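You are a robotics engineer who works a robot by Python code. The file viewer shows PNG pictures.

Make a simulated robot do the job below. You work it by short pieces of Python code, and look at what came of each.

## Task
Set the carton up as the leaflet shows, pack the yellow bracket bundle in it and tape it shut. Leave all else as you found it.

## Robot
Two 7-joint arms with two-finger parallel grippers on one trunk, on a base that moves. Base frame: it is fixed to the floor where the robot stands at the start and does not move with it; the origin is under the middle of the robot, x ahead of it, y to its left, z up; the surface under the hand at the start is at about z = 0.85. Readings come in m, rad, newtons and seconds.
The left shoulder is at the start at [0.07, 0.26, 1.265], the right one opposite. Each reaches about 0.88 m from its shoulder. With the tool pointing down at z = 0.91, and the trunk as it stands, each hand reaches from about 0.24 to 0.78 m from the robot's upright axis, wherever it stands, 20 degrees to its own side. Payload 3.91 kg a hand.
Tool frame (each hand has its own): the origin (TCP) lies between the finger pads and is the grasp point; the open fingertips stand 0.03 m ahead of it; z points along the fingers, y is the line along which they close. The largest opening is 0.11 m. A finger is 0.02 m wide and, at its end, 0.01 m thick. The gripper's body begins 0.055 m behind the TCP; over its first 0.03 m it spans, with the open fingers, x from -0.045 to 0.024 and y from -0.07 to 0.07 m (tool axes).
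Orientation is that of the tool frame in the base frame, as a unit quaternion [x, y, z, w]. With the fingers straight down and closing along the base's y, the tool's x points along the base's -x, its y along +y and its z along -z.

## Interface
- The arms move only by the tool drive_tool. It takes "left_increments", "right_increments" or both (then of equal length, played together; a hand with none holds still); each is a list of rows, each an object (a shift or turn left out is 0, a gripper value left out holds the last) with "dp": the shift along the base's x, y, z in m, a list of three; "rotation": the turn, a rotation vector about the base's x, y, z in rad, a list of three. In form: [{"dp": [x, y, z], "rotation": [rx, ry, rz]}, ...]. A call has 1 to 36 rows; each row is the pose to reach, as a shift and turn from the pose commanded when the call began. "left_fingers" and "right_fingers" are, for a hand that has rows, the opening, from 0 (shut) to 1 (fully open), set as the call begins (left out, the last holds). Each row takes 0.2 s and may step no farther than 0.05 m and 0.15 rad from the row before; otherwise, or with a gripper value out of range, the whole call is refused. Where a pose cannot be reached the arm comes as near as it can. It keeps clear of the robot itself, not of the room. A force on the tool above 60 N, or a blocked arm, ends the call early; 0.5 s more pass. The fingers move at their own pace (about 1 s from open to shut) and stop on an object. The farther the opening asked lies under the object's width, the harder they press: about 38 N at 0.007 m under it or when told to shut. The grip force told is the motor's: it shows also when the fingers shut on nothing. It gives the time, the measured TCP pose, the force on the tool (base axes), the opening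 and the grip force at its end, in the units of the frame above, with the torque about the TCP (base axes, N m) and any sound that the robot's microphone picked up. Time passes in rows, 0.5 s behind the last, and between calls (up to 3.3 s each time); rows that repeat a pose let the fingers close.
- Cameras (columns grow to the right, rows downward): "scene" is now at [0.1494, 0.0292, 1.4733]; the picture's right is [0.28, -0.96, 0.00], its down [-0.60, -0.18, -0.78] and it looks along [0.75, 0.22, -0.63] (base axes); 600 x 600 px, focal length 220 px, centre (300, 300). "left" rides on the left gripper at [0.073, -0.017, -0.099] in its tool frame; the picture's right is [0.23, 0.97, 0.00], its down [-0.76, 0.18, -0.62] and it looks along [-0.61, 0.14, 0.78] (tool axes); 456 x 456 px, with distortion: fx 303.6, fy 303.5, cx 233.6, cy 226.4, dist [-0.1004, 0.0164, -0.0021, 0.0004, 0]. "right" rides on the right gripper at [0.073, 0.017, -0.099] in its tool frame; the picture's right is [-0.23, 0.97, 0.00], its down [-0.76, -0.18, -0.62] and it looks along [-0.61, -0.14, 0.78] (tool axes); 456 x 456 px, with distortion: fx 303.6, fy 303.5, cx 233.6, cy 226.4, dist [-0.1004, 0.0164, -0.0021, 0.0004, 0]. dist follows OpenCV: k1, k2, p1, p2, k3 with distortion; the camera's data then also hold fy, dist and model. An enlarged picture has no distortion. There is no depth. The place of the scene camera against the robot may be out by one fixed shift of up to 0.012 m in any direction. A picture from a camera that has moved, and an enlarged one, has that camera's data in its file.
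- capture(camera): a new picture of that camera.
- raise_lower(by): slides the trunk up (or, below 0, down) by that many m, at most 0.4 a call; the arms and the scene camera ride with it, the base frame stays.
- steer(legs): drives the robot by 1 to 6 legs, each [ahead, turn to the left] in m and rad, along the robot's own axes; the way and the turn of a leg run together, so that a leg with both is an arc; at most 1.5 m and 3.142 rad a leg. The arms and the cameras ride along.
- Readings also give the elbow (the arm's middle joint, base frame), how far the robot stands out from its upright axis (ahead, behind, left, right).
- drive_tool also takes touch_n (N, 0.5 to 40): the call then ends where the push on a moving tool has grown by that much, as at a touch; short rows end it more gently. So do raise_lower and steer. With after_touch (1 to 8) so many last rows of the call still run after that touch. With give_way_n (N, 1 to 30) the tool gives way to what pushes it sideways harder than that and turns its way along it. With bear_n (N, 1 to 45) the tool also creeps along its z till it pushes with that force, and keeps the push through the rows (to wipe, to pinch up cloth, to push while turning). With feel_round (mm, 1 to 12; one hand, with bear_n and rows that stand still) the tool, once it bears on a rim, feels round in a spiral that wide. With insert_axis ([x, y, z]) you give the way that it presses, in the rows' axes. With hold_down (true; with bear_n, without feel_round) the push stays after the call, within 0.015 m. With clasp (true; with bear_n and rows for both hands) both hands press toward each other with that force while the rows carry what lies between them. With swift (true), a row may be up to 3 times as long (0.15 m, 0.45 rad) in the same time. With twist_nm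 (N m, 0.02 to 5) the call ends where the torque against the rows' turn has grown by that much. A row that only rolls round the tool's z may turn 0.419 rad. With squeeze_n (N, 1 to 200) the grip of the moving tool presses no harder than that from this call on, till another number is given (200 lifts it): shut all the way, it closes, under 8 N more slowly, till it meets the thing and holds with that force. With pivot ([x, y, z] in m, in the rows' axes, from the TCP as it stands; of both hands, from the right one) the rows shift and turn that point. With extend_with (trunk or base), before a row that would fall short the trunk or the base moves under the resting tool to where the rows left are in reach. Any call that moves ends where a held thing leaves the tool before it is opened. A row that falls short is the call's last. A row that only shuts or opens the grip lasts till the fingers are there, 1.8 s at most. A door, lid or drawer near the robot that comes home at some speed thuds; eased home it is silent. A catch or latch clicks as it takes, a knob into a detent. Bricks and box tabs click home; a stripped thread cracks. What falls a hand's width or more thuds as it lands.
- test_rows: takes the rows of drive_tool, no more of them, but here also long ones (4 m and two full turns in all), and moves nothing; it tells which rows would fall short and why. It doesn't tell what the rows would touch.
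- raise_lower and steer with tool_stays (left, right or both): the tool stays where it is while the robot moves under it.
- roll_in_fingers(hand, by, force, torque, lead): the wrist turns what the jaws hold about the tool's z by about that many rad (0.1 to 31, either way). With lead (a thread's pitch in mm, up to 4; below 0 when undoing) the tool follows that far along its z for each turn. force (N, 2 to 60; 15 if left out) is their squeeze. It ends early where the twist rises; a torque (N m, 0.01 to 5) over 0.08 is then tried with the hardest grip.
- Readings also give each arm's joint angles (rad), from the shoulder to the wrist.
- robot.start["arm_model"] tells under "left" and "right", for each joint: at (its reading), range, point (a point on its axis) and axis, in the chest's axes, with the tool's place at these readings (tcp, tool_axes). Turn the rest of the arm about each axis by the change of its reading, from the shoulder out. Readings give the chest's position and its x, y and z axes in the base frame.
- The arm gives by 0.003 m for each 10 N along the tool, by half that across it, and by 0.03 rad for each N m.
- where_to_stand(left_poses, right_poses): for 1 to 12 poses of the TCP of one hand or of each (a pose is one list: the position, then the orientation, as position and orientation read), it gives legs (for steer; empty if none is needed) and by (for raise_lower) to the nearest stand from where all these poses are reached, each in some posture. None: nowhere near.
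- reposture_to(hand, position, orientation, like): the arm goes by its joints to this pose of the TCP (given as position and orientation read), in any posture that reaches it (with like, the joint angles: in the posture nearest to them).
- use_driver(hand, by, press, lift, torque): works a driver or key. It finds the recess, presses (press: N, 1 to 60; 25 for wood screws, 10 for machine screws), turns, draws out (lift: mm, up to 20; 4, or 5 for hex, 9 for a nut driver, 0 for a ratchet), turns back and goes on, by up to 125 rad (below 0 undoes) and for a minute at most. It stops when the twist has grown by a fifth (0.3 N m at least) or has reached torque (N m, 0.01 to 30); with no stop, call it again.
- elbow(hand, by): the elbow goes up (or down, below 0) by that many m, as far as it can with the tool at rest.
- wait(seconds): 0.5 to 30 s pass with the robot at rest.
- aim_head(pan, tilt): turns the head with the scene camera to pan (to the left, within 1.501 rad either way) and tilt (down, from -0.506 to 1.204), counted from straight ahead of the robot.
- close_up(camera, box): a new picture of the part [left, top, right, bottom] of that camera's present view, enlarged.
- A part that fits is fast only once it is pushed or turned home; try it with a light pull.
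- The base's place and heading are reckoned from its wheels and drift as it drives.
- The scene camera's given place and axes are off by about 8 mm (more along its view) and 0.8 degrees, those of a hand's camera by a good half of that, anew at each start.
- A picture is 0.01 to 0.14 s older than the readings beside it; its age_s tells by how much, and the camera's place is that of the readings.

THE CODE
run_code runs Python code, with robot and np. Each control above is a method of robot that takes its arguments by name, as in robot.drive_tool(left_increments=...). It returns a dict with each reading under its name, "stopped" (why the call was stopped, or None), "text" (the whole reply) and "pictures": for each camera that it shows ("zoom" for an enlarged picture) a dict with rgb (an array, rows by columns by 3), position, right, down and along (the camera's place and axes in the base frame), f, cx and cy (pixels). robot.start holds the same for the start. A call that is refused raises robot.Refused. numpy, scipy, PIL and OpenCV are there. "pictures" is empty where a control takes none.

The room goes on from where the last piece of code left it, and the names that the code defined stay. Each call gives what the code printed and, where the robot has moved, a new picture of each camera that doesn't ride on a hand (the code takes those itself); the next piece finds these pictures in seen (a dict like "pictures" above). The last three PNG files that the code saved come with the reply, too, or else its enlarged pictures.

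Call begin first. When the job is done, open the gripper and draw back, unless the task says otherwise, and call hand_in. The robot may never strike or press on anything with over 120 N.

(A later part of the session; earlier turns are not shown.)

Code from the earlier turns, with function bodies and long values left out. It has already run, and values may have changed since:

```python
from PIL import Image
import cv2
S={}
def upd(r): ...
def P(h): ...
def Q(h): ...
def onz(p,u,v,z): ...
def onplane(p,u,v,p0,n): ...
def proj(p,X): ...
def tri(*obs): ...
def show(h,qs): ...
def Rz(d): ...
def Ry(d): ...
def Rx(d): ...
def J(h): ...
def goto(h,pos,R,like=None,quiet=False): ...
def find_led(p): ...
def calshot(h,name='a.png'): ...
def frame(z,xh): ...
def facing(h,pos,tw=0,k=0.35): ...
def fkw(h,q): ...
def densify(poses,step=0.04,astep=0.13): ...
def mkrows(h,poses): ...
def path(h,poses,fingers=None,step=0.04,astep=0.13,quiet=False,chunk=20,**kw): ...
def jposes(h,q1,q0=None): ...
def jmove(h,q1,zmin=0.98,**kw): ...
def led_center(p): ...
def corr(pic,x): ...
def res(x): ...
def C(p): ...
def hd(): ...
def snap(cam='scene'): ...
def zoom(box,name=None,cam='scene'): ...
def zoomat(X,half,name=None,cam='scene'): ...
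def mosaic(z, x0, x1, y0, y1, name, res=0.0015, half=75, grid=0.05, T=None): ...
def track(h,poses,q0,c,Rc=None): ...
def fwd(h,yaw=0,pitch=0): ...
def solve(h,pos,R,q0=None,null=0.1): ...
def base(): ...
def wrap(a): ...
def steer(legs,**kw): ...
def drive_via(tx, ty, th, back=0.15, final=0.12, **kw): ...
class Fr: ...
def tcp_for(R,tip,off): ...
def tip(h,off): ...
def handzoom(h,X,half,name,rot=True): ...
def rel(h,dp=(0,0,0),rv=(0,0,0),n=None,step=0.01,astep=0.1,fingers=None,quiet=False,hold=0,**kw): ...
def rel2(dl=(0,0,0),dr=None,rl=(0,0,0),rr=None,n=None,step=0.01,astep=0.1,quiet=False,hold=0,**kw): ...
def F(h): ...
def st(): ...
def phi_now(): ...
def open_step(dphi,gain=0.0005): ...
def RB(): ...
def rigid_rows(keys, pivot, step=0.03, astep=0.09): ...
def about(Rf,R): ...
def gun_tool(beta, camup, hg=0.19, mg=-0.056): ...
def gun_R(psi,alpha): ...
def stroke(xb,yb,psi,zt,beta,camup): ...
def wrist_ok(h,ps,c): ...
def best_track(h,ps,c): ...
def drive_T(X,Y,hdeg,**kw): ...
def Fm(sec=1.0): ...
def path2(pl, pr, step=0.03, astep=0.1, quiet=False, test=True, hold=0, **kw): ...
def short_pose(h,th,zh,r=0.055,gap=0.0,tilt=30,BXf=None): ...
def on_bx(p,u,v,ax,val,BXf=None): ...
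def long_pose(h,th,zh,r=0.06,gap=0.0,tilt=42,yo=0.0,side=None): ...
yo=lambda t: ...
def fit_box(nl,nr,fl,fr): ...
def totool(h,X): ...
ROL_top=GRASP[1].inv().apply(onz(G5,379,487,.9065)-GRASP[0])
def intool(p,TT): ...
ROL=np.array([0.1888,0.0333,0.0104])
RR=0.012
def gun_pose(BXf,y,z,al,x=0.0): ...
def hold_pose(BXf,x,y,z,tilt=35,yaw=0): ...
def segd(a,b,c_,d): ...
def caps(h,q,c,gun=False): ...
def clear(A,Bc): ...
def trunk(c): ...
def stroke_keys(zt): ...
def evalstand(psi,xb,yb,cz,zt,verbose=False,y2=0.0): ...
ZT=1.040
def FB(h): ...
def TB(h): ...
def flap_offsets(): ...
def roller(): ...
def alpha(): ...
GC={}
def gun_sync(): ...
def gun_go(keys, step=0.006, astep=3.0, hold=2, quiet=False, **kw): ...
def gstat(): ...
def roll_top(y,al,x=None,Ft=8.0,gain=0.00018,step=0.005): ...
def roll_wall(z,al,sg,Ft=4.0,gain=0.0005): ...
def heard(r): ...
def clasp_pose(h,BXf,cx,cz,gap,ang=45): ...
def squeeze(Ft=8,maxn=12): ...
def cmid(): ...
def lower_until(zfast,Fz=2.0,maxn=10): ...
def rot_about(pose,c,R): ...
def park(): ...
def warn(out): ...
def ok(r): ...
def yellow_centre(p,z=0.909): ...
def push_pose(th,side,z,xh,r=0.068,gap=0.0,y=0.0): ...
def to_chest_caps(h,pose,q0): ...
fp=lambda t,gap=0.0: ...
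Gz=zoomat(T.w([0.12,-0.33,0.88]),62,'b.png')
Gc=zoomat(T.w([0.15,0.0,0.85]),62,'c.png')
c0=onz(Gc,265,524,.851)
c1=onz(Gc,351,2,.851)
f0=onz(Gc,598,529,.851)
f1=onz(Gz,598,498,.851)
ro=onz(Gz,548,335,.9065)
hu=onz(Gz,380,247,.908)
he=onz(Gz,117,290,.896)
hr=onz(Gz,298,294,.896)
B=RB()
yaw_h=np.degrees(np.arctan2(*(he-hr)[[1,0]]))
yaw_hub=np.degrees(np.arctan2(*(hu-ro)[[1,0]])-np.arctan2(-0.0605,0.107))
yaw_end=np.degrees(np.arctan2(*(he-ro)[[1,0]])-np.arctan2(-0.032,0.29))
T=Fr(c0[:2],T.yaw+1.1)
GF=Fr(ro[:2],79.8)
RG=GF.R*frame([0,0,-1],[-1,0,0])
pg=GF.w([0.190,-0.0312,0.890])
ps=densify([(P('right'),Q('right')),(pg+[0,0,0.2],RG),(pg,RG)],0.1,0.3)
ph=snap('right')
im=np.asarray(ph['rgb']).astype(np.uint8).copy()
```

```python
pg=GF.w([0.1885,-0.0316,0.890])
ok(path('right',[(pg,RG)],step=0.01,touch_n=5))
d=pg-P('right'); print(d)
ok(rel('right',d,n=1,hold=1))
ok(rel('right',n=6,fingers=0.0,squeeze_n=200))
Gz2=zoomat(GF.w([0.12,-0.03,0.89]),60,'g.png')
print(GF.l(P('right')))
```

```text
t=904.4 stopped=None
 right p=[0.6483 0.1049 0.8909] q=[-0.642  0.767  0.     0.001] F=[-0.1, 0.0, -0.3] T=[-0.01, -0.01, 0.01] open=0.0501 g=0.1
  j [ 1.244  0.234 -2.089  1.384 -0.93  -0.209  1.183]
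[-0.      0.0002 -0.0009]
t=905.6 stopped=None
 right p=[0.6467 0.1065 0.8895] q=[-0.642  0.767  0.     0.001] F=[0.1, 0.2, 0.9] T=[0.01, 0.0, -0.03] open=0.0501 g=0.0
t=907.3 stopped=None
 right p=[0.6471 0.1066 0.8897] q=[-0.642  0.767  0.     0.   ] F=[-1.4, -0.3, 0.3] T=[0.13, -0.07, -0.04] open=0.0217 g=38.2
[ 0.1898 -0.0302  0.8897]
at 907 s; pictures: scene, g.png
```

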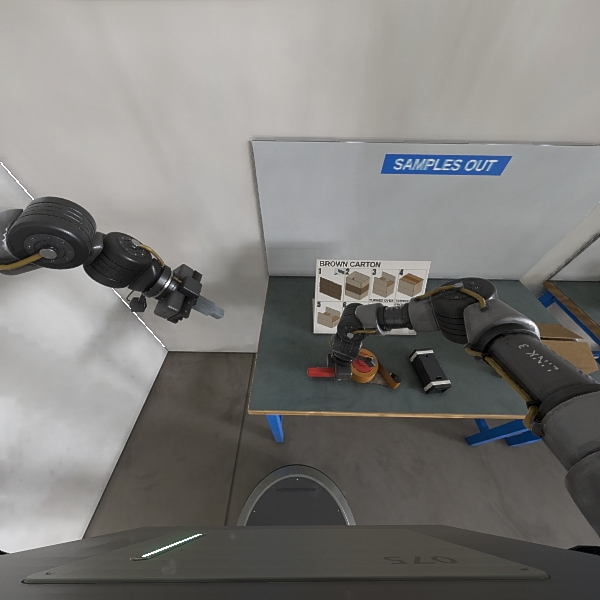

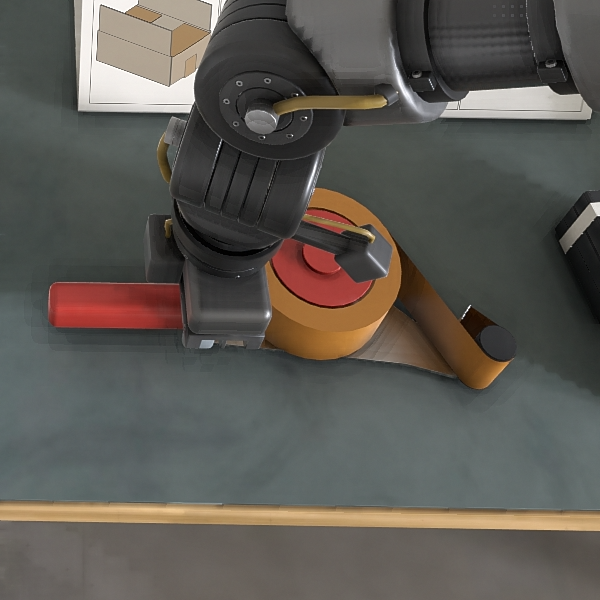

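```python
ro2=onz(Gz2,497,342,.9065); print('roller moved',ro2-ro)
rt=Q('right').inv().apply(ro2-P('right')); print('roller top in tool',rt,'old',ROL_top,ROL)
ok(rel('right',[0,0,0.05],step=0.008,hold=2))
ok(rel('right',[0,0,0.27],step=0.03,hold=2))
Gz3=zoomat(tip('right',[0.1,0.03,0]),90,'g.png')
```

```text
roller moved [-0.0007 -0.0003  0.    ]
roller top in tool [ 0.1902  0.031  -0.0168] old [ 0.1879  0.0328 -0.0145] [0.1888 0.0333 0.0104]
t=909.2 stopped=None
 right p=[0.6465 0.1071 0.9394] q=[-0.641  0.767  0.002 -0.001] F=[-0.7, 0.2, -3.8] T=[0.32, 0.03, 0.01] open=0.0217 g=38.3
t=911.9 stopped=None
 right p=[0.6493 0.1076 1.2115] q=[-0.641  0.767  0.002 -0.001] F=[0.9, 0.1, -5.1] T=[0.29, 0.01, 0.0] open=0.0217 g=38.1
at 912 s; pictures: scene, g.png
```

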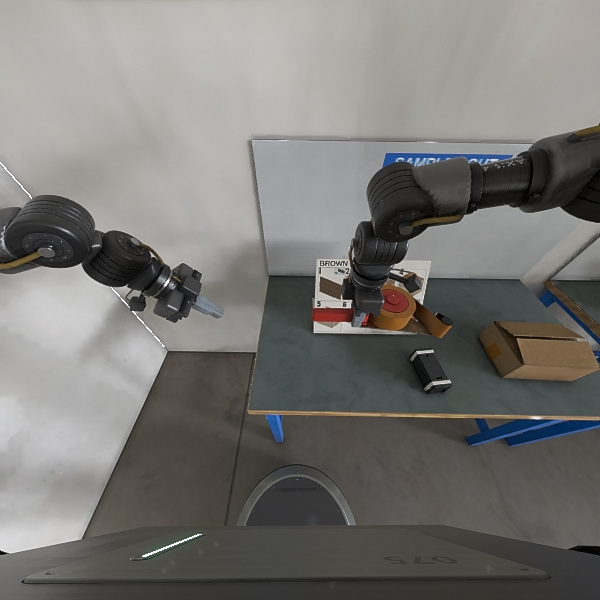

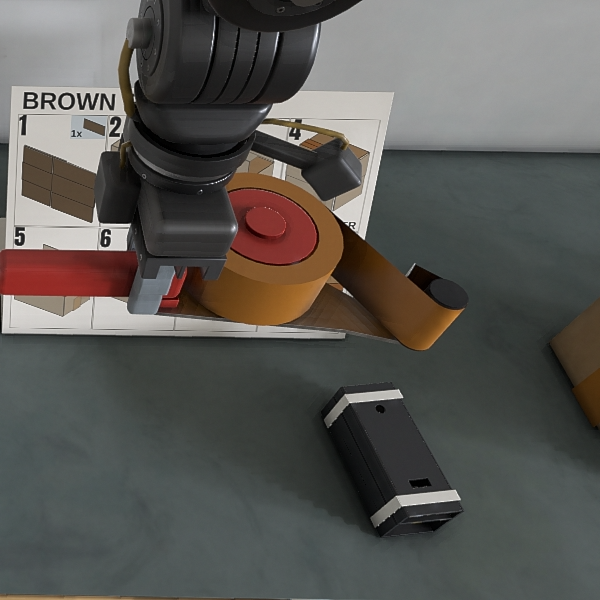

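```python
TT3=(P('right'),Q('right'))
B=RB()
way=[(T.w([0.12,-0.40,1.26]),T.R*frame([0.5,0.4,-0.75],[0,-0.7,-0.7])),(B.w([0.5,-0.28,1.30]),B.R*frame([0.7,0.7,0],[0,0,-1]))]
ps=densify([(P('right'),Q('right'))]+way,0.1,0.3)
print(robot.test_rows(right_increments=mkrows('right',ps))['text'])
ok(path('right',way,step=0.03,astep=0.1))
upd(robot.wait(seconds=0.6))
TT4=(P('right'),Q('right'))
Gz4=zoomat(tip('right',[0.15,0.03,0]),50,'g.png')
print(proj(Gz4,tip('right',rt)))
```

```text
every row is in reach
t=916.3 stopped=None
 right p=[ 0.6457 -0.0331  1.298 ] q=[-0.22   0.675  0.215  0.671] F=[0.4, -0.5, -4.9] T=[0.07, 0.09, 0.0] open=0.0217 g=38.3
  j [ 1.415  1.381 -1.967  2.257  0.424 -0.021  1.203]
[[304.4844 381.4225]]
at 917 s; pictures: scene, g.png
```

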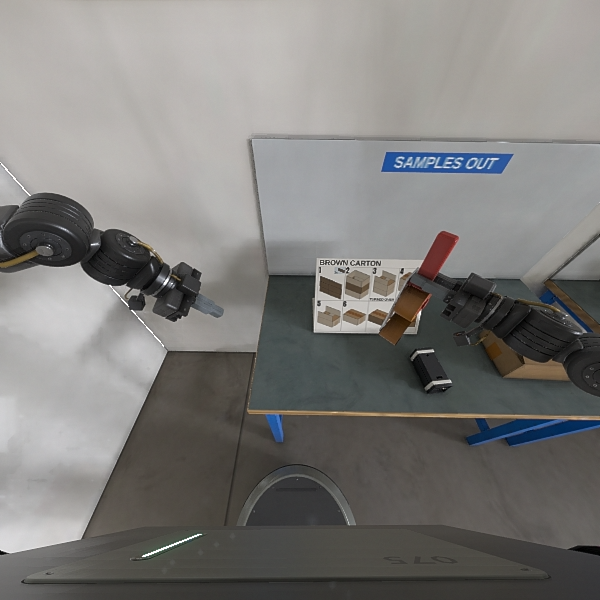

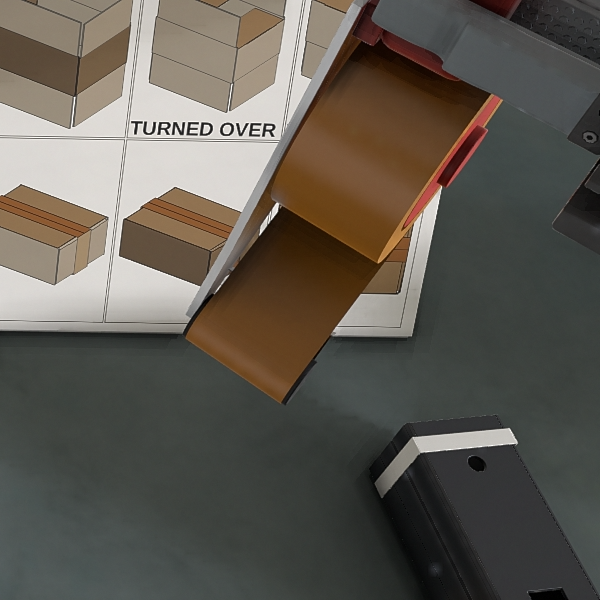

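```python
X,res=tri((intool(Gz3,TT3),448,292),(intool(Gz4,TT4),300,382)); print(X,res)
print(onplane(intool(Gz3,TT3),448,292,np.array([0,0,-0.0155]),np.array([0,0,1.])))
for (u,v) in[(186,337),(283,402)]:
    print(onplane(intool(Gz4,TT4),u,v,np.array([0.19+0.008,0,0]),np.array([1.,0,0])))
print(RR, ZT)
for cz in(1.25,1.3,1.34,1.38,1.43):
    for psi in (118,124,130):
        print(cz,psi,evalstand(psi,0.6,-0.06,cz,0.955))
print(T.l(np.r_[base()[:2],0]),np.degrees(base()[2])-T.yaw, S['stands out'])
```

```text
[ 0.192   0.031  -0.0155] [0.0003, 0.0003]
[ 0.1918  0.0308 -0.0155]
[0.198  0.0421 0.034 ]
[ 0.198   0.0413 -0.0148]
0.012 1.04
1.25 118 (0.14, 0.54, (0.014, 'handle', 'fore'), (0.057, 'fore', 'trunk'))
1.25 124 (0.21, 0.52, (0.017, 'roll', 'body'), (0.043, 'fore', 'trunk'))
1.25 130 (0.28, 0.49, (0.017, 'roll', 'body'), (0.031, 'fore', 'trunk'))
1.3 118 (0.19, 0.53, (0.016, 'handle', 'fore'), (0.054, 'fore', 'trunk'))
1.3 124 (0.25, 0.58, (0.017, 'roll', 'body'), (0.042, 'fore', 'trunk'))
1.3 130 (0.34, 0.55, (0.017, 'roll', 'body'), (0.031, 'fore', 'trunk'))
1.34 118 (0.21, 0.5, (0.016, 'handle', 'fore'), (0.052, 'fore', 'trunk'))
1.34 124 (0.28, 0.57, (0.017, 'roll', 'body'), (0.041, 'fore', 'trunk'))
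1.34 130 (0.35, 0.61, (0.017, 'roll', 'body'), (0.031, 'fore', 'trunk'))
1.38 118 (0.19, 0.45, (0.016, 'handle', 'fore'), (0.048, 'fore', 'trunk'))
1.38 124 (0.3, 0.53, (0.017, 'roll', 'body'), (0.04, 'fore', 'trunk'))
1.38 130 (0.36, 0.59, (0.017, 'roll', 'body'), (0.03, 'fore', 'trunk'))
1.43 118 (0.13, 0.34, (0.017, 'handle', 'fore'), (0.039, 'fore', 'trunk'))
1.43 124 (0.26, 0.46, (0.017, 'roll', 'body'), (0.035, 'fore', 'trunk'))
1.43 130 None
[-0.3614 -0.1642  0.    ] 1.193938300650272 [0.536, 0.284, 0.61, 0.7]
at 917 s; pictures: none, as the robot has not moved
```

```python
ROL_old=ROL.copy(); ROL=np.array([0.1914,0.0311,0.0100]); ROL_top2=np.array([0.1915,0.031,-0.0155])
B=RB()
ok(path('left',[(B.w([0.5,0.15,1.27]),B.R*frame([0.2,-0.55,-0.8],[0,1,0]))],fingers=0.45))
r=drive_T(-0.245,-0.623,-35,back=0.17,final=0.35)
r=upd(robot.aim_head(pan=-0.15,tilt=0.85))
print(T.l(np.r_[base()[:2],0]),np.degrees(base()[2])-T.yaw)
```

```text
t=918.5 stopped=None
 left p=[0.7158 0.3932 1.2704] q=[ 0.745  0.591 -0.145  0.275] F=[0.9, 1.0, 0.0] T=[0.0, -0.01, 0.03] open=0.0497 g=0.1
  j [ 1.677  0.808 -1.489  2.11  -1.037  0.075  1.299]
[[-0.17   0.   ]
 [ 0.     1.549]
 [-0.254  0.   ]
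 [ 0.    -2.18 ]
 [ 0.35   0.   ]]
base [ 0.2418 -0.1394 -0.755 ] -43.25831353237715 stopped None out [0.548, 0.284, 0.58, 0.7]
[-0.2364 -0.6113  0.    ] -33.06893784817295
at 934 s; pictures: scene
```

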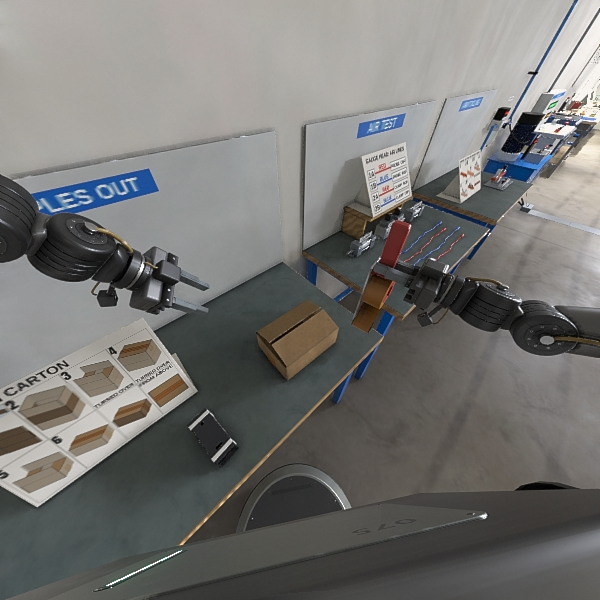

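```python
r=upd(robot.raise_lower(by=-0.04)); warn(r); print(S['chest position'],P('left'),P('right'))
Bz=zoom([246,290,346,390],'b.png')
```

```text
[0.2414, -0.14, 1.3866] [ 0.707  -0.3727  1.2308] [ 0.4106 -0.6847  1.2549]
at 935 s; pictures: scene, b.png
```

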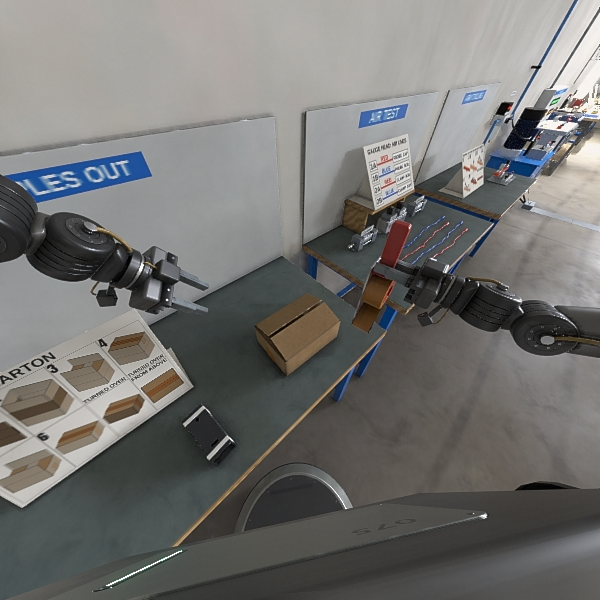

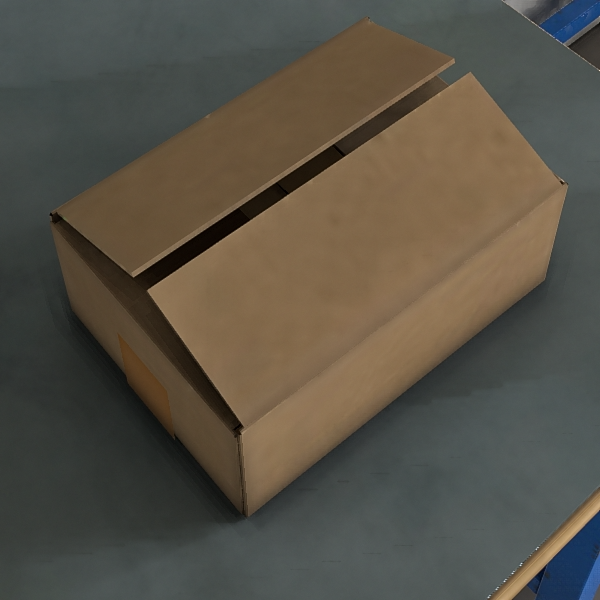

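```python
for z in (0.948,0.951,0.954):
    cs=[onz(Bz,u,v,z) for u,v in[(240,433),(567,184),(51,217),(368,16)]]
    b_=fit_box(*cs)
    print(z,[b_.l(onz(Bz,u,v,0.853))[:2] for u,v in[(246,517),(546,279),(73,310)]], b_.l(cs[0])[:2], b_.l(cs[1])[:2])
cs=[onz(Bz,u,v,0.951) for u,v in[(240,433),(567,184),(51,217),(368,16)]]
BX=fit_box(*cs); B=RB(); print(B.l(BX.w([0,0,0])),BX.yaw-B.yaw, BX.o)
psi=(BX.yaw-B.yaw)%360+90; xb,yb=B.l(BX.w([0,0,0]))[:2]
ZT=0.955
print(evalstand(psi,xb,yb,1.387,ZT,verbose=True))
print('black bundle in BX',[BX.l(T.w([x,y,0.9])) for x,y in[(0.07,-0.66),(0.21,-0.66)]])
Kz=zoom([170,390,250,470],'k.png')
```

```text
centre T [ 0.2172 -1.0121  0.948 ] yaw T -1.3 skew -0.2 L 0.2442 W 0.1753
0.948 [array([-0.09  ,  0.1244]), array([-0.0922, -0.1181]), array([0.0836, 0.1243])] [-0.087   0.1219] [-0.0883 -0.1212]
centre T [ 0.2156 -1.0106  0.951 ] yaw T -1.3 skew -0.2 L 0.2430 W 0.1745
0.951 [array([-0.0884,  0.123 ]), array([-0.0906, -0.1195]), array([0.0852, 0.1229])] [-0.0865  0.1213] [-0.0879 -0.1206]
centre T [ 0.214  -1.0092  0.954 ] yaw T -1.3 skew -0.2 L 0.2418 W 0.1736
0.954 [array([-0.0867,  0.1216]), array([-0.0889, -0.1209]), array([0.0869, 0.1215])] [-0.0861  0.1207] [-0.0875 -0.1201]
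centre T [ 0.2156 -1.0106  0.951 ] yaw T -1.3 skew -0.2 L 0.2430 W 0.1745
[ 0.5966 -0.0881  0.    ] 31.74536957270424 [ 0.6159 -0.6123  0.    ]
(-0.16, 0.9149999999999999, -25) [ 0.92  0.76 -1.52  1.12  0.51  0.26  1.76] 0.96 (0.156, 'roller', 'fing') (0.335, 'fore', 'chest')
(-0.134, 0.9149999999999999, -25) [ 0.91  0.77 -1.52  1.23  0.51  0.19  1.71] 0.95 (0.131, 'roller', 'fing') (0.336, 'fore', 'chest')
(-0.134, 0.955, -12) [ 1.02  0.86 -1.59  1.52  0.48 -0.03  1.45] 0.97 (0.124, 'roller', 'fing') (0.346, 'fore', 'chest')
(-0.12, 0.967, 0) [ 1.05  0.86 -1.63  1.71  0.51 -0.21  1.17] 0.8 (0.11, 'roller', 'fing') (0.342, 'fore', 'chest')
(-0.06, 0.967, 12) [ 1.    0.75 -1.66  1.91  0.64 -0.45  0.74] 0.6 (0.05, 'roller', 'fing') (0.303, 'fore', 'chest')
(0, 0.967, 30) [ 0.87  0.51 -1.69  2.01  0.9  -0.62  0.05] 0.51 (0.021, 'plate', 'body') (0.225, 'fore', 'trunk')
(0.06, 0.967, 50) [ 0.68  0.21 -1.71  1.91  1.11 -0.6  -0.62] 0.35 (0.018, 'roll', 'body') (0.118, 'fore', 'trunk')
(0.12, 0.967, 65) [ 0.53 -0.01 -1.74  1.7   1.18 -0.5  -0.97] 0.29 (0.06, 'roll', 'cam') (0.053, 'fore', 'trunk')
(0.134, 0.955, 70) [ 0.47 -0.06 -1.73  1.58  1.14 -0.43 -1.02] 0.32 (0.066, 'roll', 'cam') (0.04, 'fore', 'trunk')
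(0.134, 0.8899999999999999, 70) [ 0.4  -0.07 -1.71  1.34  1.08 -0.27 -0.85] 0.33 (0.079, 'roll', 'cam') (0.036, 'fore', 'trunk')
(0.136, 0.8899999999999999, 35) [ 0.45  0.14 -1.52  1.76  0.94 -0.41 -0.41] 0.53 (0.048, 'roll', 'body') (0.086, 'fore', 'trunk')
(0.18, 0.9049999999999999, 35) [ 0.4   0.03 -1.52  1.76  0.97 -0.43 -0.52] 0.43 (0.043, 'handle', 'fore') (0.057, 'fore', 'trunk')
[[ 1.18  0.18 -1.59  1.39 -0.75 -0.39  1.49]
 [ 1.26  0.03 -1.62  0.75 -0.72  0.04  1.22]]
(0.29, 0.44, (0.018, 'roll', 'body'), (0.036, 'fore', 'trunk'))
black bundle in BX [array([-0.1536,  0.3472,  0.9   ]), array([-0.0137,  0.3504,  0.9   ])]
at 935 s; pictures: k.png
```

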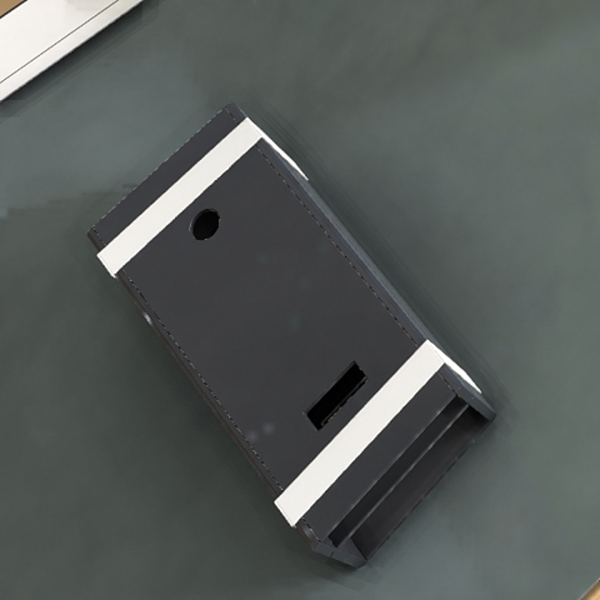

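```python
BX=Fr(BX.w([-0.0005,0.0005,0]),BX.yaw)
print('gun now',roller(),alpha(),BX.l(P('left')))
wl=[hold_pose(BX,0,0.06,ZT+0.16),hold_pose(BX,0,0.03,ZT+0.07)]
wr=[gun_pose(BX,-0.2,ZT+0.09,-10,-0.1),gun_pose(BX,-0.19,ZT+0.02,-20,-0.01),gun_pose(BX,-0.175,ZT-0.04,-25)]
print(robot.test_rows(left_increments=mkrows('left',densify([(P('left'),Q('left'))]+wl,0.1,0.3)))['text'])
print(robot.test_rows(right_increments=mkrows('right',densify([(P('right'),Q('right'))]+wr,0.1,0.3)))['text'])
ok(path('right',wr[:1],step=0.03,astep=0.1))
ok(path('left',wl,step=0.03,astep=0.1))
print(roller(),alpha())
zoomat(BX.w([0,-0.03,0.97]),80,'b.png');
```

```text
gun now [-0.1841 -0.0794  1.0636] -0.12401720077051609 [0.042  0.2525 1.2308]
every row is in reach
every row is in reach
t=937.5 stopped=None
 right p=[ 0.4541 -0.8487  1.2315] q=[ 0.13   0.695 -0.011  0.707] F=[-0.5, -0.6, -4.4] T=[0.06, 0.01, -0.02] open=0.0217 g=38.4
  j [ 1.346  1.192 -1.873  1.749  0.489  0.03   1.573]
t=940.9 stopped=None
 left p=[ 0.6245 -0.5724  1.0558] q=[ 0.738  0.604 -0.232  0.192] F=[-0.8, -0.7, 0.2] T=[-0.03, -0.03, -0.02] open=0.0497 g=0.0
  j [ 1.34   0.199 -1.621  1.52  -0.836 -0.358  1.688]
[-0.1008 -0.2016  1.0473] -9.943657847371076
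at 941 s; pictures: scene, b.png
```

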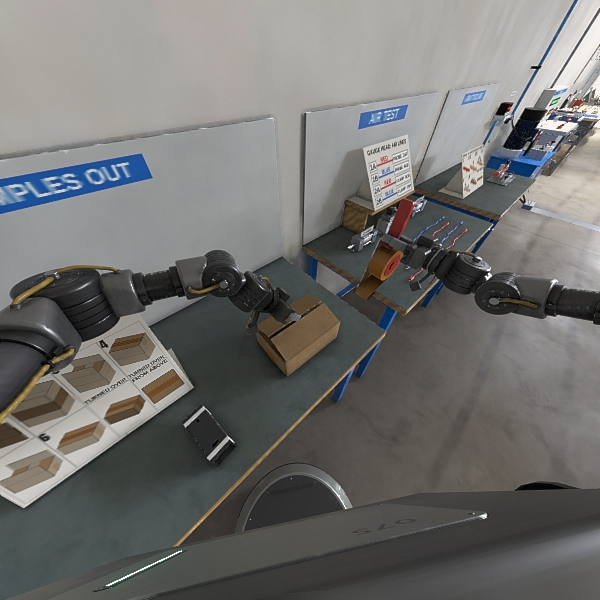

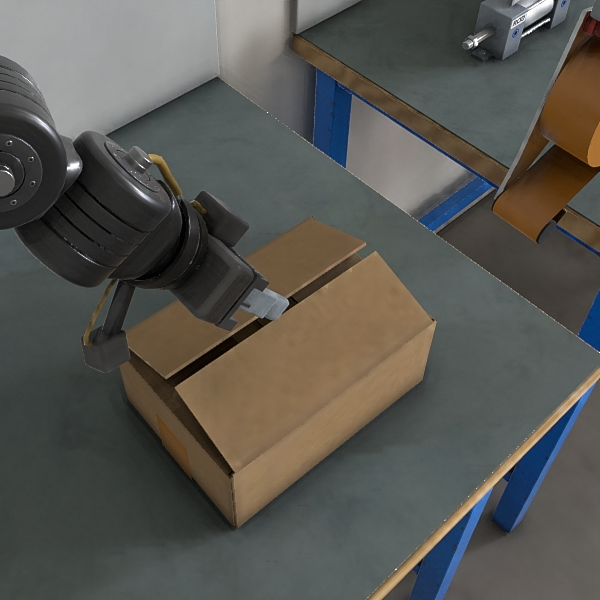

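```python
def ltip(): return BX.l(tip('left',[0.01,0,0.03]))
for z in (0.995,0.982,0.972,0.965,0.960):
    ok(path('left',[hold_pose(BX,0,0.03,z)],step=0.005,quiet=True))
    upd(robot.wait(seconds=0.5))
    f=FB('left'); print(z,ltip(),np.round(f,1))
    if np.linalg.norm(f)>13: break
zoomat(BX.w([0,0,0.95]),55,'b.png');
```

```text
0.995 [-0.0009  0.0298  0.9952] [0.4 0.6 0.3]
0.982 [-0.      0.0306  0.9813] [ 0.2  0.1 -0.3]
0.972 [-0.0004  0.029   0.9737] [ 0.7 -0.1  2.6]
0.965 [-0.0007  0.0292  0.9644] [-0.1 -1.1  4.3]
0.96 [-0.0009  0.0303  0.9615] [-0.8 -1.7  4.5]
at 948 s; pictures: scene, b.png
```

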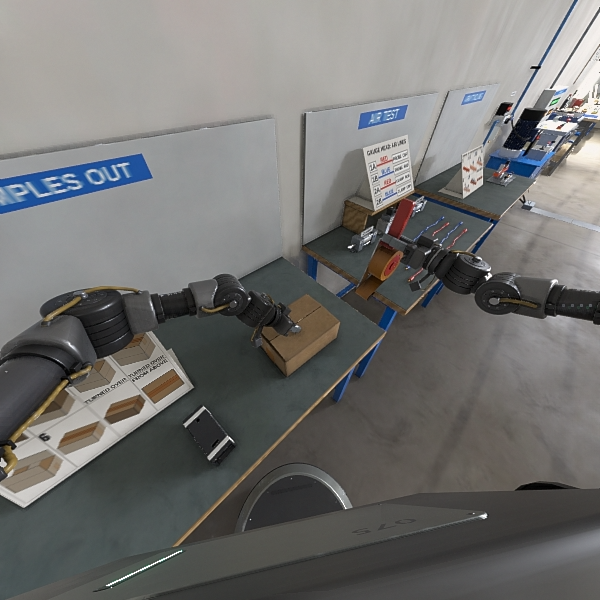

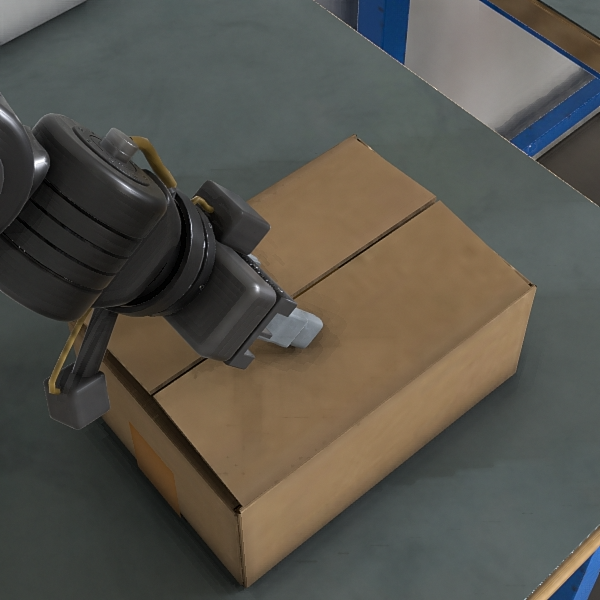

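```python
for i in range(8):
    ok(rel('left',[0,0,-0.002],n=1,hold=3,quiet=True))
    f=FB('left'); print(ltip(),np.round(f,1))
    if f[2]>11.5 or ltip()[2]<0.948: break
Bz=zoomat(BX.w([0,0,0.95]),55,'b.png');
```

```text
[-0.0013  0.0304  0.9603] [-2.3 -1.3  5.2]
[-0.001   0.0303  0.9576] [-0.5 -1.3  5.5]
[0.0005 0.0307 0.9564] [-1.3 -1.3  5.1]
[-0.0006  0.0298  0.9549] [ 0.1 -0.5  7.7]
[-0.0007  0.0299  0.9545] [-0.5 -1.9 10.3]
[-0.0007  0.0298  0.9544] [ 1.5 -1.9 13. ]
at 954 s; pictures: scene, b.png
```

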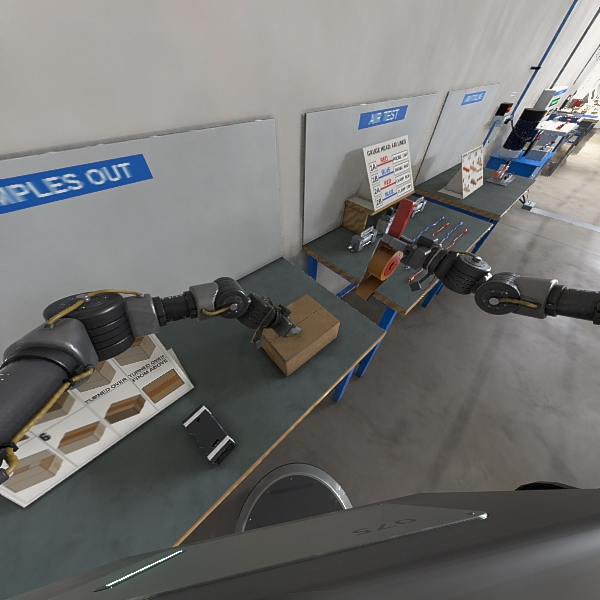

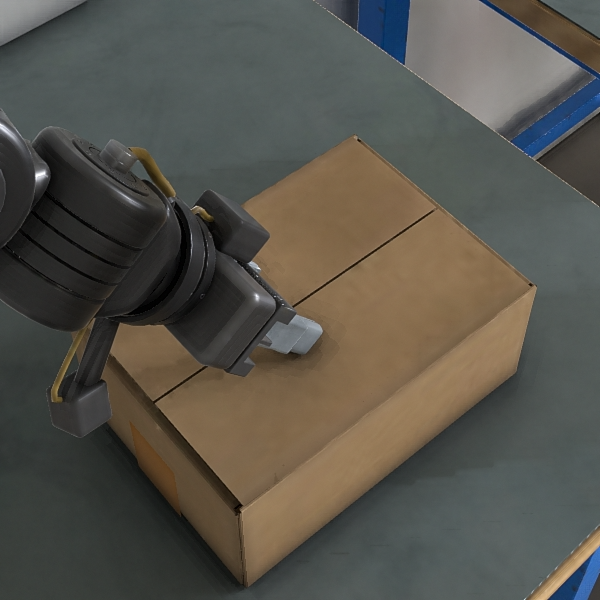

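```python
print('seam',BX.l(onz(Bz,436,209,0.9545)),BX.l(onz(Bz,154,402,0.9545)),'corners',[BX.l(onz(Bz,u,v,0.951))[:2] for u,v in[(537,287),(356,136),(240,513)]])
ok(path('right',wr[1:],step=0.02,astep=0.08))
gun_sync(); W0=np.array([0,0,-4.4])
ok(gun_go([(-0.16,ZT-0.04,-25,0.0)],hold=4))
zoomat(BX.w([0,-0.12,0.97]),55,'b.png');
```

```text
seam [-0.0013 -0.1151  0.9545] [0.0001 0.1176 0.9545] corners [array([-0.0885, -0.1212]), array([ 0.0866, -0.1214]), array([-0.0867,  0.1213])]
t=956.3 stopped=None
 right p=[ 0.549  -0.8884  1.0732] q=[0.22  0.671 0.085 0.702] F=[-0.5, -0.6, -4.0] T=[-0.05, 0.02, 0.03] open=0.0217 g=38.3
  j [ 0.993  0.717 -1.709  0.988  0.648  0.288  1.922]
cmd [ -0.16    0.915 -25.     -0.   ] roller [ 0.0011 -0.1599  0.9165] al -25.0 F [-0.2 -0.5 -0.1] T [-0.04  0.07 -0.02] open 0.0217 | hold [ 1.7 -1.1 13.1]
at 958 s; pictures: scene, b.png
```

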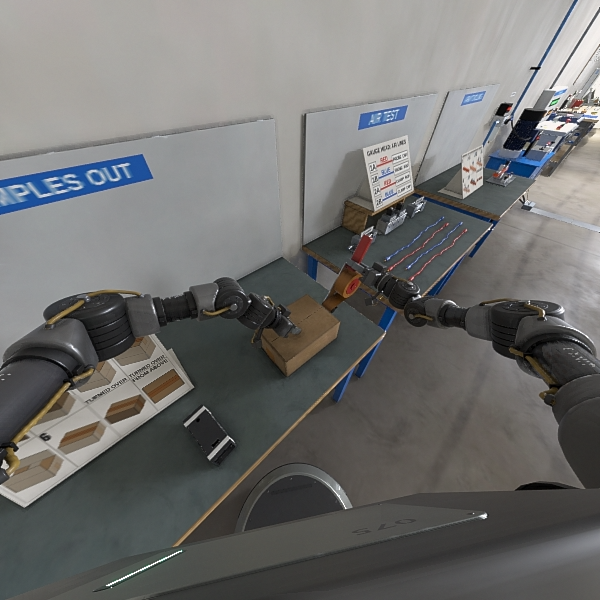

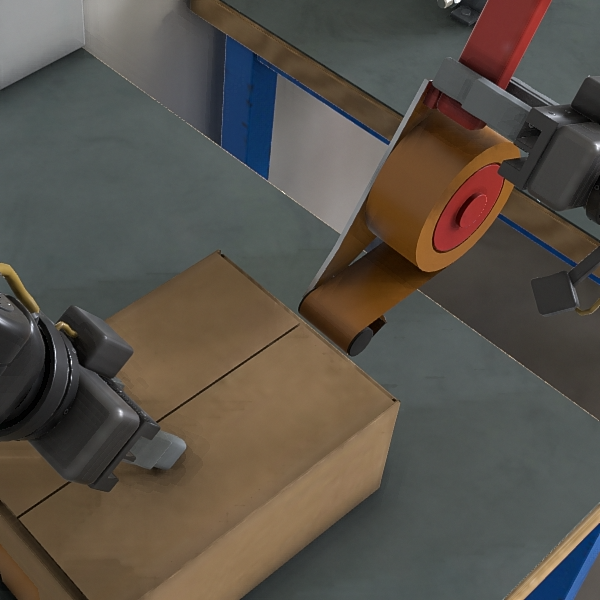

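```python
pz=zoomat(BX.w([0,-0.12,0.97]),55)
print('near end',on_bx(pz,361,341,1,-0.1599),'expected',BX.l(tip('right',ROL_top2)))
ok(gun_go([(-0.14,ZT-0.041,-25,-0.0015)],hold=3))
for i in range(9):
    k=GC['k'].copy(); k[0]+=0.002
    r=ok(gun_go([k],hold=3))
    if (FB('right')-W0)[1]<-4.5: break
zoomat(BX.w([0,-0.12,0.97]),55,'b.png');
```

```text
near end [-0.0219 -0.1599  0.9203] expected [-0.0244 -0.1598  0.9164]
cmd [ -0.14     0.914  -25.      -0.0015] roller [ 0.0008 -0.1408  0.9148] al -25.0 F [-0.2 -0.4  1.3] T [-0.07  0.05  0.  ] open 0.0217 | hold [ 1.2 -0.5 11.4]
cmd [ -0.138    0.914  -25.      -0.0015] roller [ 0.0011 -0.1391  0.9157] al -25.0 F [-0.3  0.   0.2] T [-0.05  0.03  0.  ] open 0.0217 | hold [ 1.3 -1.2 13.6]
cmd [ -0.136    0.914  -25.      -0.0015] roller [ 0.0019 -0.1355  0.9158] al -25.0 F [0.2 0.  0. ] T [-0.08  0.06 -0.02] open 0.0217 | hold [ 1.2 -0.4 13.4]
cmd [ -0.134    0.914  -25.      -0.0015] roller [ 0.0023 -0.134   0.9159] al -24.8 F [ 0.2 -0.9  0.4] T [-0.15  0.06 -0.01] open 0.0217 | hold [ 1.3 -0.8 13.1]
cmd [ -0.132    0.914  -25.      -0.0015] roller [ 0.0001 -0.1344  0.9148] al -24.6 F [ 1.1 -0.3  0.8] T [-0.33  0.03  0.03] open 0.0217 | hold [ 0.6 -1.1 14.3]
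cmd [ -0.13     0.914  -25.      -0.0015] roller [ 0.0019 -0.1339  0.9132] al -24.1 F [ 0.2 -3.8 -0.1] T [-0.53  0.04  0.  ] open 0.0217 | hold [ 0.5 -0.2 14.1]
  ! heard: rip
cmd [ -0.128    0.914  -25.      -0.0015] roller [ 0.0018 -0.1337  0.9139] al -23.8 F [-0.2 -4.8  0.4] T [-0.71  0.04 -0.01] open 0.0217 | hold [ 2.  -0.7 14.4]
at 965 s; pictures: scene, b.png
```

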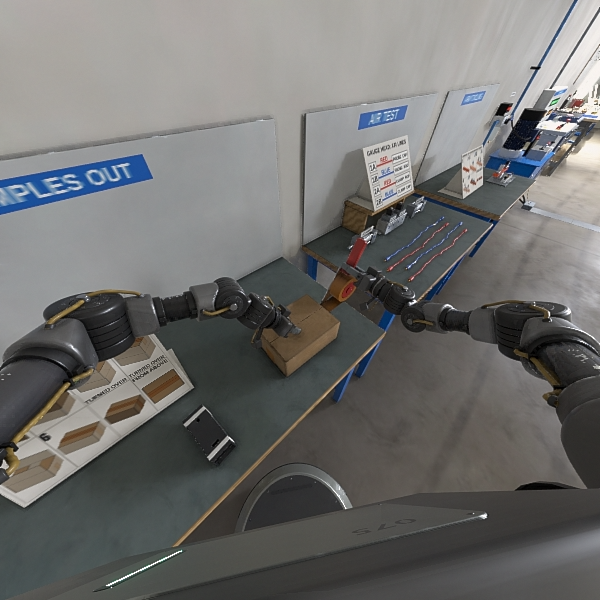

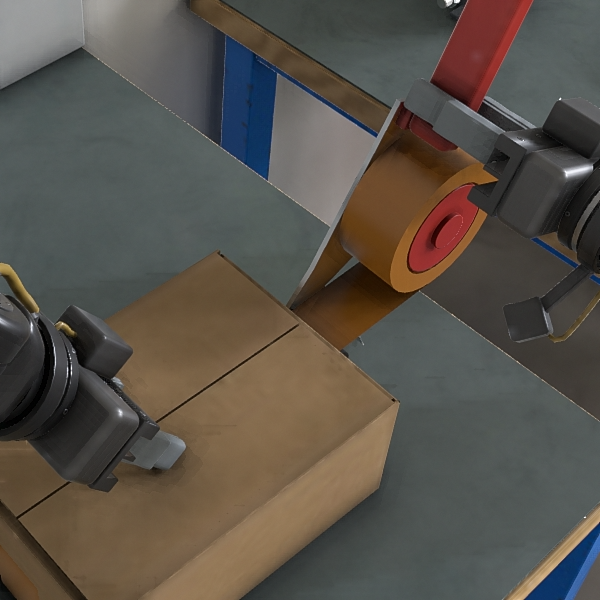

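```python
for z,al in[(0.922,-23.5),(0.930,-22),(0.938,-20),(0.946,-17.5),(ZT-0.0004,-15)]:
    ok(roll_wall(z,al,-1,Ft=4.5))
zoomat(BX.w([0,-0.12,0.97]),45,'b.png');
```

```text
cmd [ -0.1282   0.922  -23.5     -0.0015] roller [-0.0002 -0.1336  0.9206] al -22.4 F [-0.9 -4.8  0.3] T [-0.82  0.09  0.06] open 0.0217 | hold [ 1.1  0.3 14. ]
cmd [ -0.1283   0.93   -22.      -0.0015] roller [-0.0004 -0.1344  0.9285] al -20.7 F [ 0.3 -5.1  1.1] T [-0.72  0.04 -0.02] open 0.0217 | hold [ 0.7  0.  13.8]
  ! heard: rip
cmd [ -0.1286   0.938  -20.      -0.0015] roller [ 0.0002 -0.1342  0.9369] al -18.8 F [-0.5 -4.4 -0.4] T [-0.77  0.13  0.03] open 0.0217 | hold [ 0.4  0.3 12.6]
cmd [ -0.1286   0.946  -17.5     -0.0015] roller [ 0.0004 -0.1354  0.9449] al -16.2 F [-0.3 -4.2  0. ] T [-0.67  0.06 -0.02] open 0.0217 | hold [ 0.1  0.4 13.3]
  ! heard: rip
cmd [ -0.1284   0.9546 -15.      -0.0015] roller [ 0.0018 -0.1305  0.9558] al -14.7 F [-0.6 -2.6  2.9] T [-0.4   0.06 -0.02] open 0.0217 | hold [ 1.4  0.4 13.3]
at 972 s; pictures: scene, b.png
```

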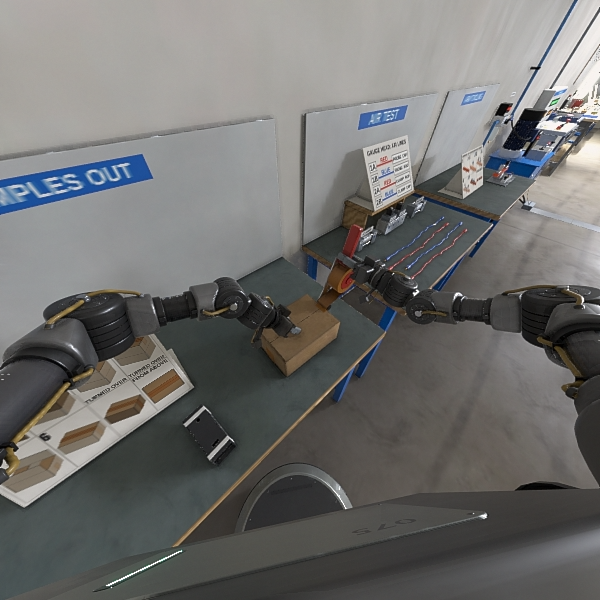

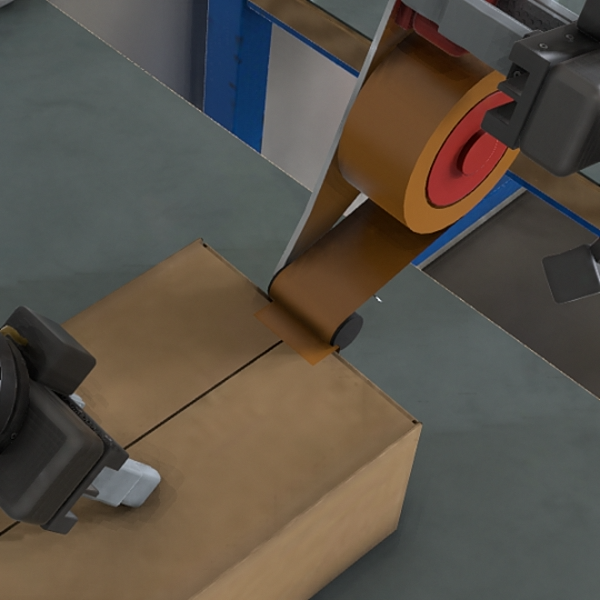

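```python
for th,al in[(25,-12.5),(45,-10),(67,-7),(90,-4)]:
    c,s=np.cos(np.radians(th)),np.sin(np.radians(th))
    y=-0.1175-0.016*c+0.0037*c-0.0005*s+0.001; z=(ZT-0.005)+0.016*s+0.0046*c-0.0012*s-0.0008
    ok(gun_go([(y,z,al)],step=0.003,hold=3))
for y,al in[(-0.108,-1),(-0.095,3),(-0.08,7),(-0.063,11),(-0.045,15)]:
    ok(roll_top(y,al))
zoomat(BX.w([0,-0.06,0.97]),50,'b.png');
```

```text
cmd [ -0.1279   0.9596 -12.5     -0.0015] roller [ 0.0013 -0.1276  0.9622] al -12.5 F [ 0.  -0.2  0. ] T [ 0.02  0.07 -0.01] open 0.0217 | hold [ 0.5 -0.5 13.4]
cmd [ -0.1256   0.9629 -10.      -0.0015] roller [ 0.002  -0.1254  0.9654] al -10.1 F [-0.6 -0.1  0.2] T [ 0.01  0.04 -0.04] open 0.0217 | hold [ 0.5 -1.2 13.4]
cmd [-0.1218  0.9646 -7.     -0.0015] roller [ 0.0018 -0.1213  0.9671] al -7.1 F [ 0.5 -0.6  1.1] T [ 0.05  0.05 -0.02] open 0.0217 | hold [ 0.8 -0.4 13.3]
cmd [-0.117   0.964  -4.     -0.0015] roller [ 0.001  -0.1188  0.9656] al -3.8 F [ 0.4 -0.  -0.4] T [0.08 0.03 0.  ] open 0.0217 | hold [ 0.5 -0.1 13.7]
cmd [-0.108   0.9625 -1.     -0.0015] roller [ 0.0015 -0.1075  0.9664] al -1.2 F [ 0.2 -0.5  6.7] T [ 0.2  -0.01 -0.01] open 0.0217 | hold [ 2.3 -2.1 13.1]
  ! heard: rip
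cmd [-0.095   0.9623  3.     -0.0015] roller [ 0.002  -0.095   0.9657] al 2.7 F [-0.5 -1.   8.2] T [0.12 0.11 0.01] open 0.0217 | hold [ 2.4 -1.1 11.9]
  ! heard: rip
cmd [-0.08    0.9623  7.     -0.0015] roller [ 0.0012 -0.0789  0.9649] al 6.8 F [ 0.8 -1.1  7.2] T [ 0.18 -0.04 -0.03] open 0.0217 | hold [ 1.9 -1.7 11.8]
cmd [-0.063   0.9622 11.     -0.0015] roller [ 0.002  -0.0643  0.9645] al 11.2 F [-0.3 -1.4  8.9] T [-0.02  0.08 -0.02] open 0.0217 | hold [ 2.2 -2.6 12.2]
  ! heard: rip
cmd [-0.045   0.9623 15.     -0.0015] roller [ 0.0011 -0.0467  0.9666] al 15.3 F [-0.2 -0.2  7.2] T [-0.11  0.04 -0.01] open 0.0217 | hold [ 1.8 -1.2 12.9]
at 983 s; pictures: scene, b.png
```

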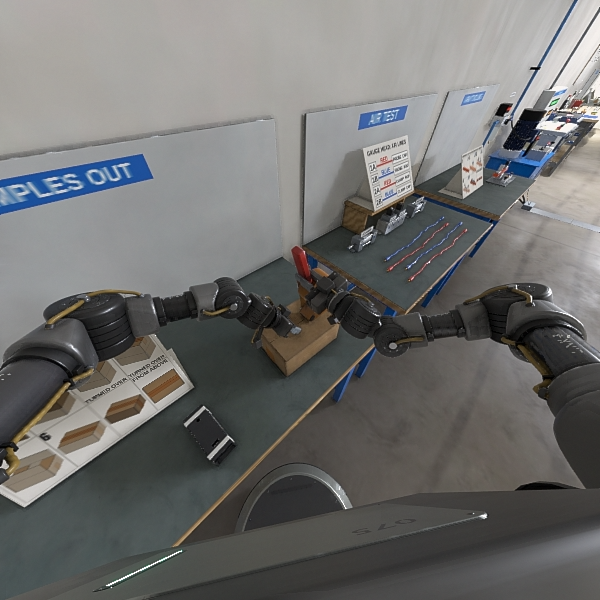

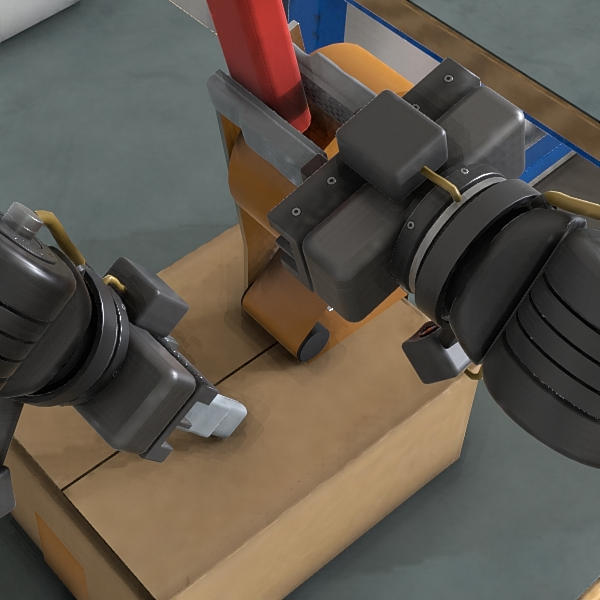

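```python
ok(path('left',[hold_pose(BX,0,0.034,ZT+0.006)],step=0.003,quiet=True)); gstat()
ok(path('left',[hold_pose(BX,0,0.05,ZT+0.02)],step=0.006,quiet=True)); gstat()
ok(roll_top(-0.044,15))
ok(path('left',[hold_pose(BX,0.06,0.06,ZT+.02),hold_pose(BX,0.133,0.03,ZT+.015),hold_pose(BX,0.133,0.01,ZT+.006)],fingers=1.0,step=0.015))
gstat()
zoomat(BX.w([0.03,0,0.97]),60,'b.png');
```

```text
cmd [-0.045   0.9623 15.     -0.0015] roller [ 0.0014 -0.0469  0.9666] al 15.3 F [-1.1 -0.6  8.6] T [-0.08  0.06  0.04] open 0.0217 | hold [-0.3 -1.5  2.4]
cmd [-0.045   0.9623 15.     -0.0015] roller [ 0.0013 -0.047   0.9667] al 15.3 F [-1.   0.1  8.4] T [-0.08  0.04 -0.04] open 0.0217 | hold [-0.2 -0.6 -0.2]
cmd [-0.044   0.9624 15.     -0.0015] roller [ 0.0023 -0.0461  0.9657] al 15.3 F [-0.9 -0.8 10. ] T [-0.11  0.09 -0.05] open 0.0217 | hold [ 0.1  0.  -0.7]
t=990.0 stopped=None
 left p=[ 0.7479 -0.6213  0.9915] q=[ 0.737  0.604 -0.232  0.193] F=[0.6, -0.1, -0.6] T=[0.01, 0.0, 0.01] open=0.1096 g=0.0
  j [ 1.299  0.066 -1.724  0.805 -0.668  0.084  1.307]
cmd [-0.044   0.9624 15.     -0.0015] roller [ 0.0022 -0.0466  0.9657] al 15.3 F [-0.7 -1.2 10.1] T [-0.12  0.1  -0.03] open 0.0217 | hold [ 0.6  0.  -0.6]
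at 990 s; pictures: scene, b.png
```

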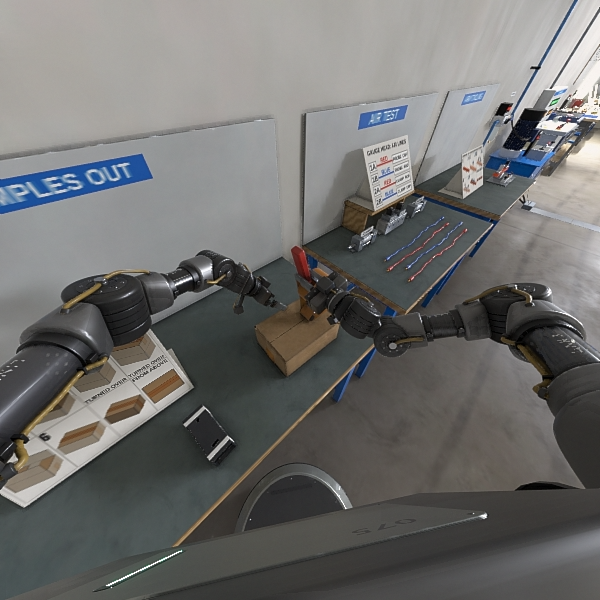

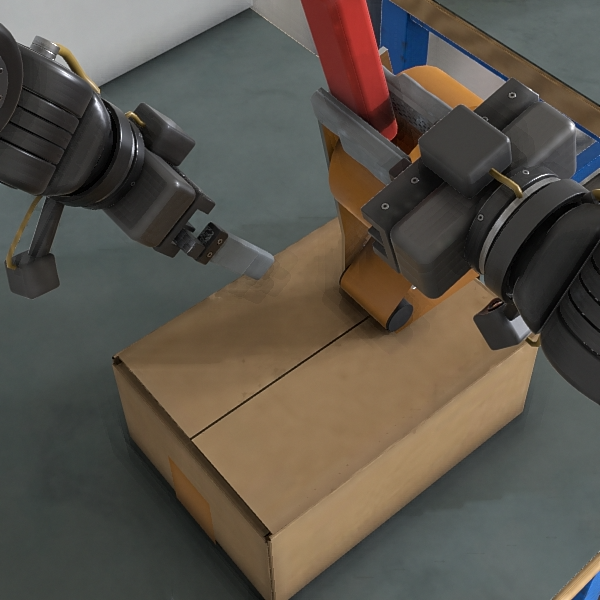

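```python
for i in range(10):
    ok(rel('left',[0,0,-0.002],n=1,hold=3,quiet=True))
    f=FB('left'); print(ltip(),np.round(f,1))
    if f[2]>8.5 or ltip()[2]<0.948: break
for y,al in[(-0.028,20),(-0.01,25),(0.008,31),(0.026,37)]:
    ok(roll_top(y,al,x=-0.002))
zoomat(BX.w([0.03,0.03,0.97]),60,'b.png');
```

```text
[0.1315 0.0089 0.9586] [-0.   0.6  0.1]
[0.1332 0.0079 0.9571] [-1.9 -0.8  0. ]
[0.1322 0.0101 0.9562] [-0.   0.1  0.3]
[0.1329 0.01   0.9541] [ 1.4 -0.   2.7]
[0.1329 0.01   0.9536] [0.6 0.5 5.2]
[0.1317 0.0083 0.9544] [0.7 1.9 7.6]
[0.1316 0.0083 0.9541] [1.2 1.9 9.9]
  ! heard: rip
cmd [-0.028   0.9623 20.     -0.002 ] roller [ 0.0014 -0.0291  0.9663] al 20.8 F [ 0.3 -0.4  9.3] T [-0.21  0.02  0.  ] open 0.0217 | hold [ 2.2  1.3 10.7]
  ! heard: rip
cmd [-0.01    0.9625 25.     -0.002 ] roller [ 0.0005 -0.0108  0.9654] al 25.5 F [ 0.5 -0.9  7.2] T [-0.28 -0.04  0.03] open 0.0217 | hold [ 1.3  1.4 11.1]
  ! heard: rip
cmd [ 0.008   0.9624 31.     -0.002 ] roller [0.0001 0.006  0.9666] al 31.7 F [ 0.2 -0.5  6.1] T [-0.29  0.04 -0.03] open 0.0217 | hold [ 0.4  2.3 10. ]
  ! heard: rip
cmd [ 0.026  0.962 37.    -0.002] roller [-0.0005  0.0219  0.9662] al 38.3 F [-1.2 -0.6  9.1] T [-0.67  0.12 -0.03] open 0.0217 | hold [ 2.1  1.4 10.8]
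at 1002 s; pictures: scene, b.png
```

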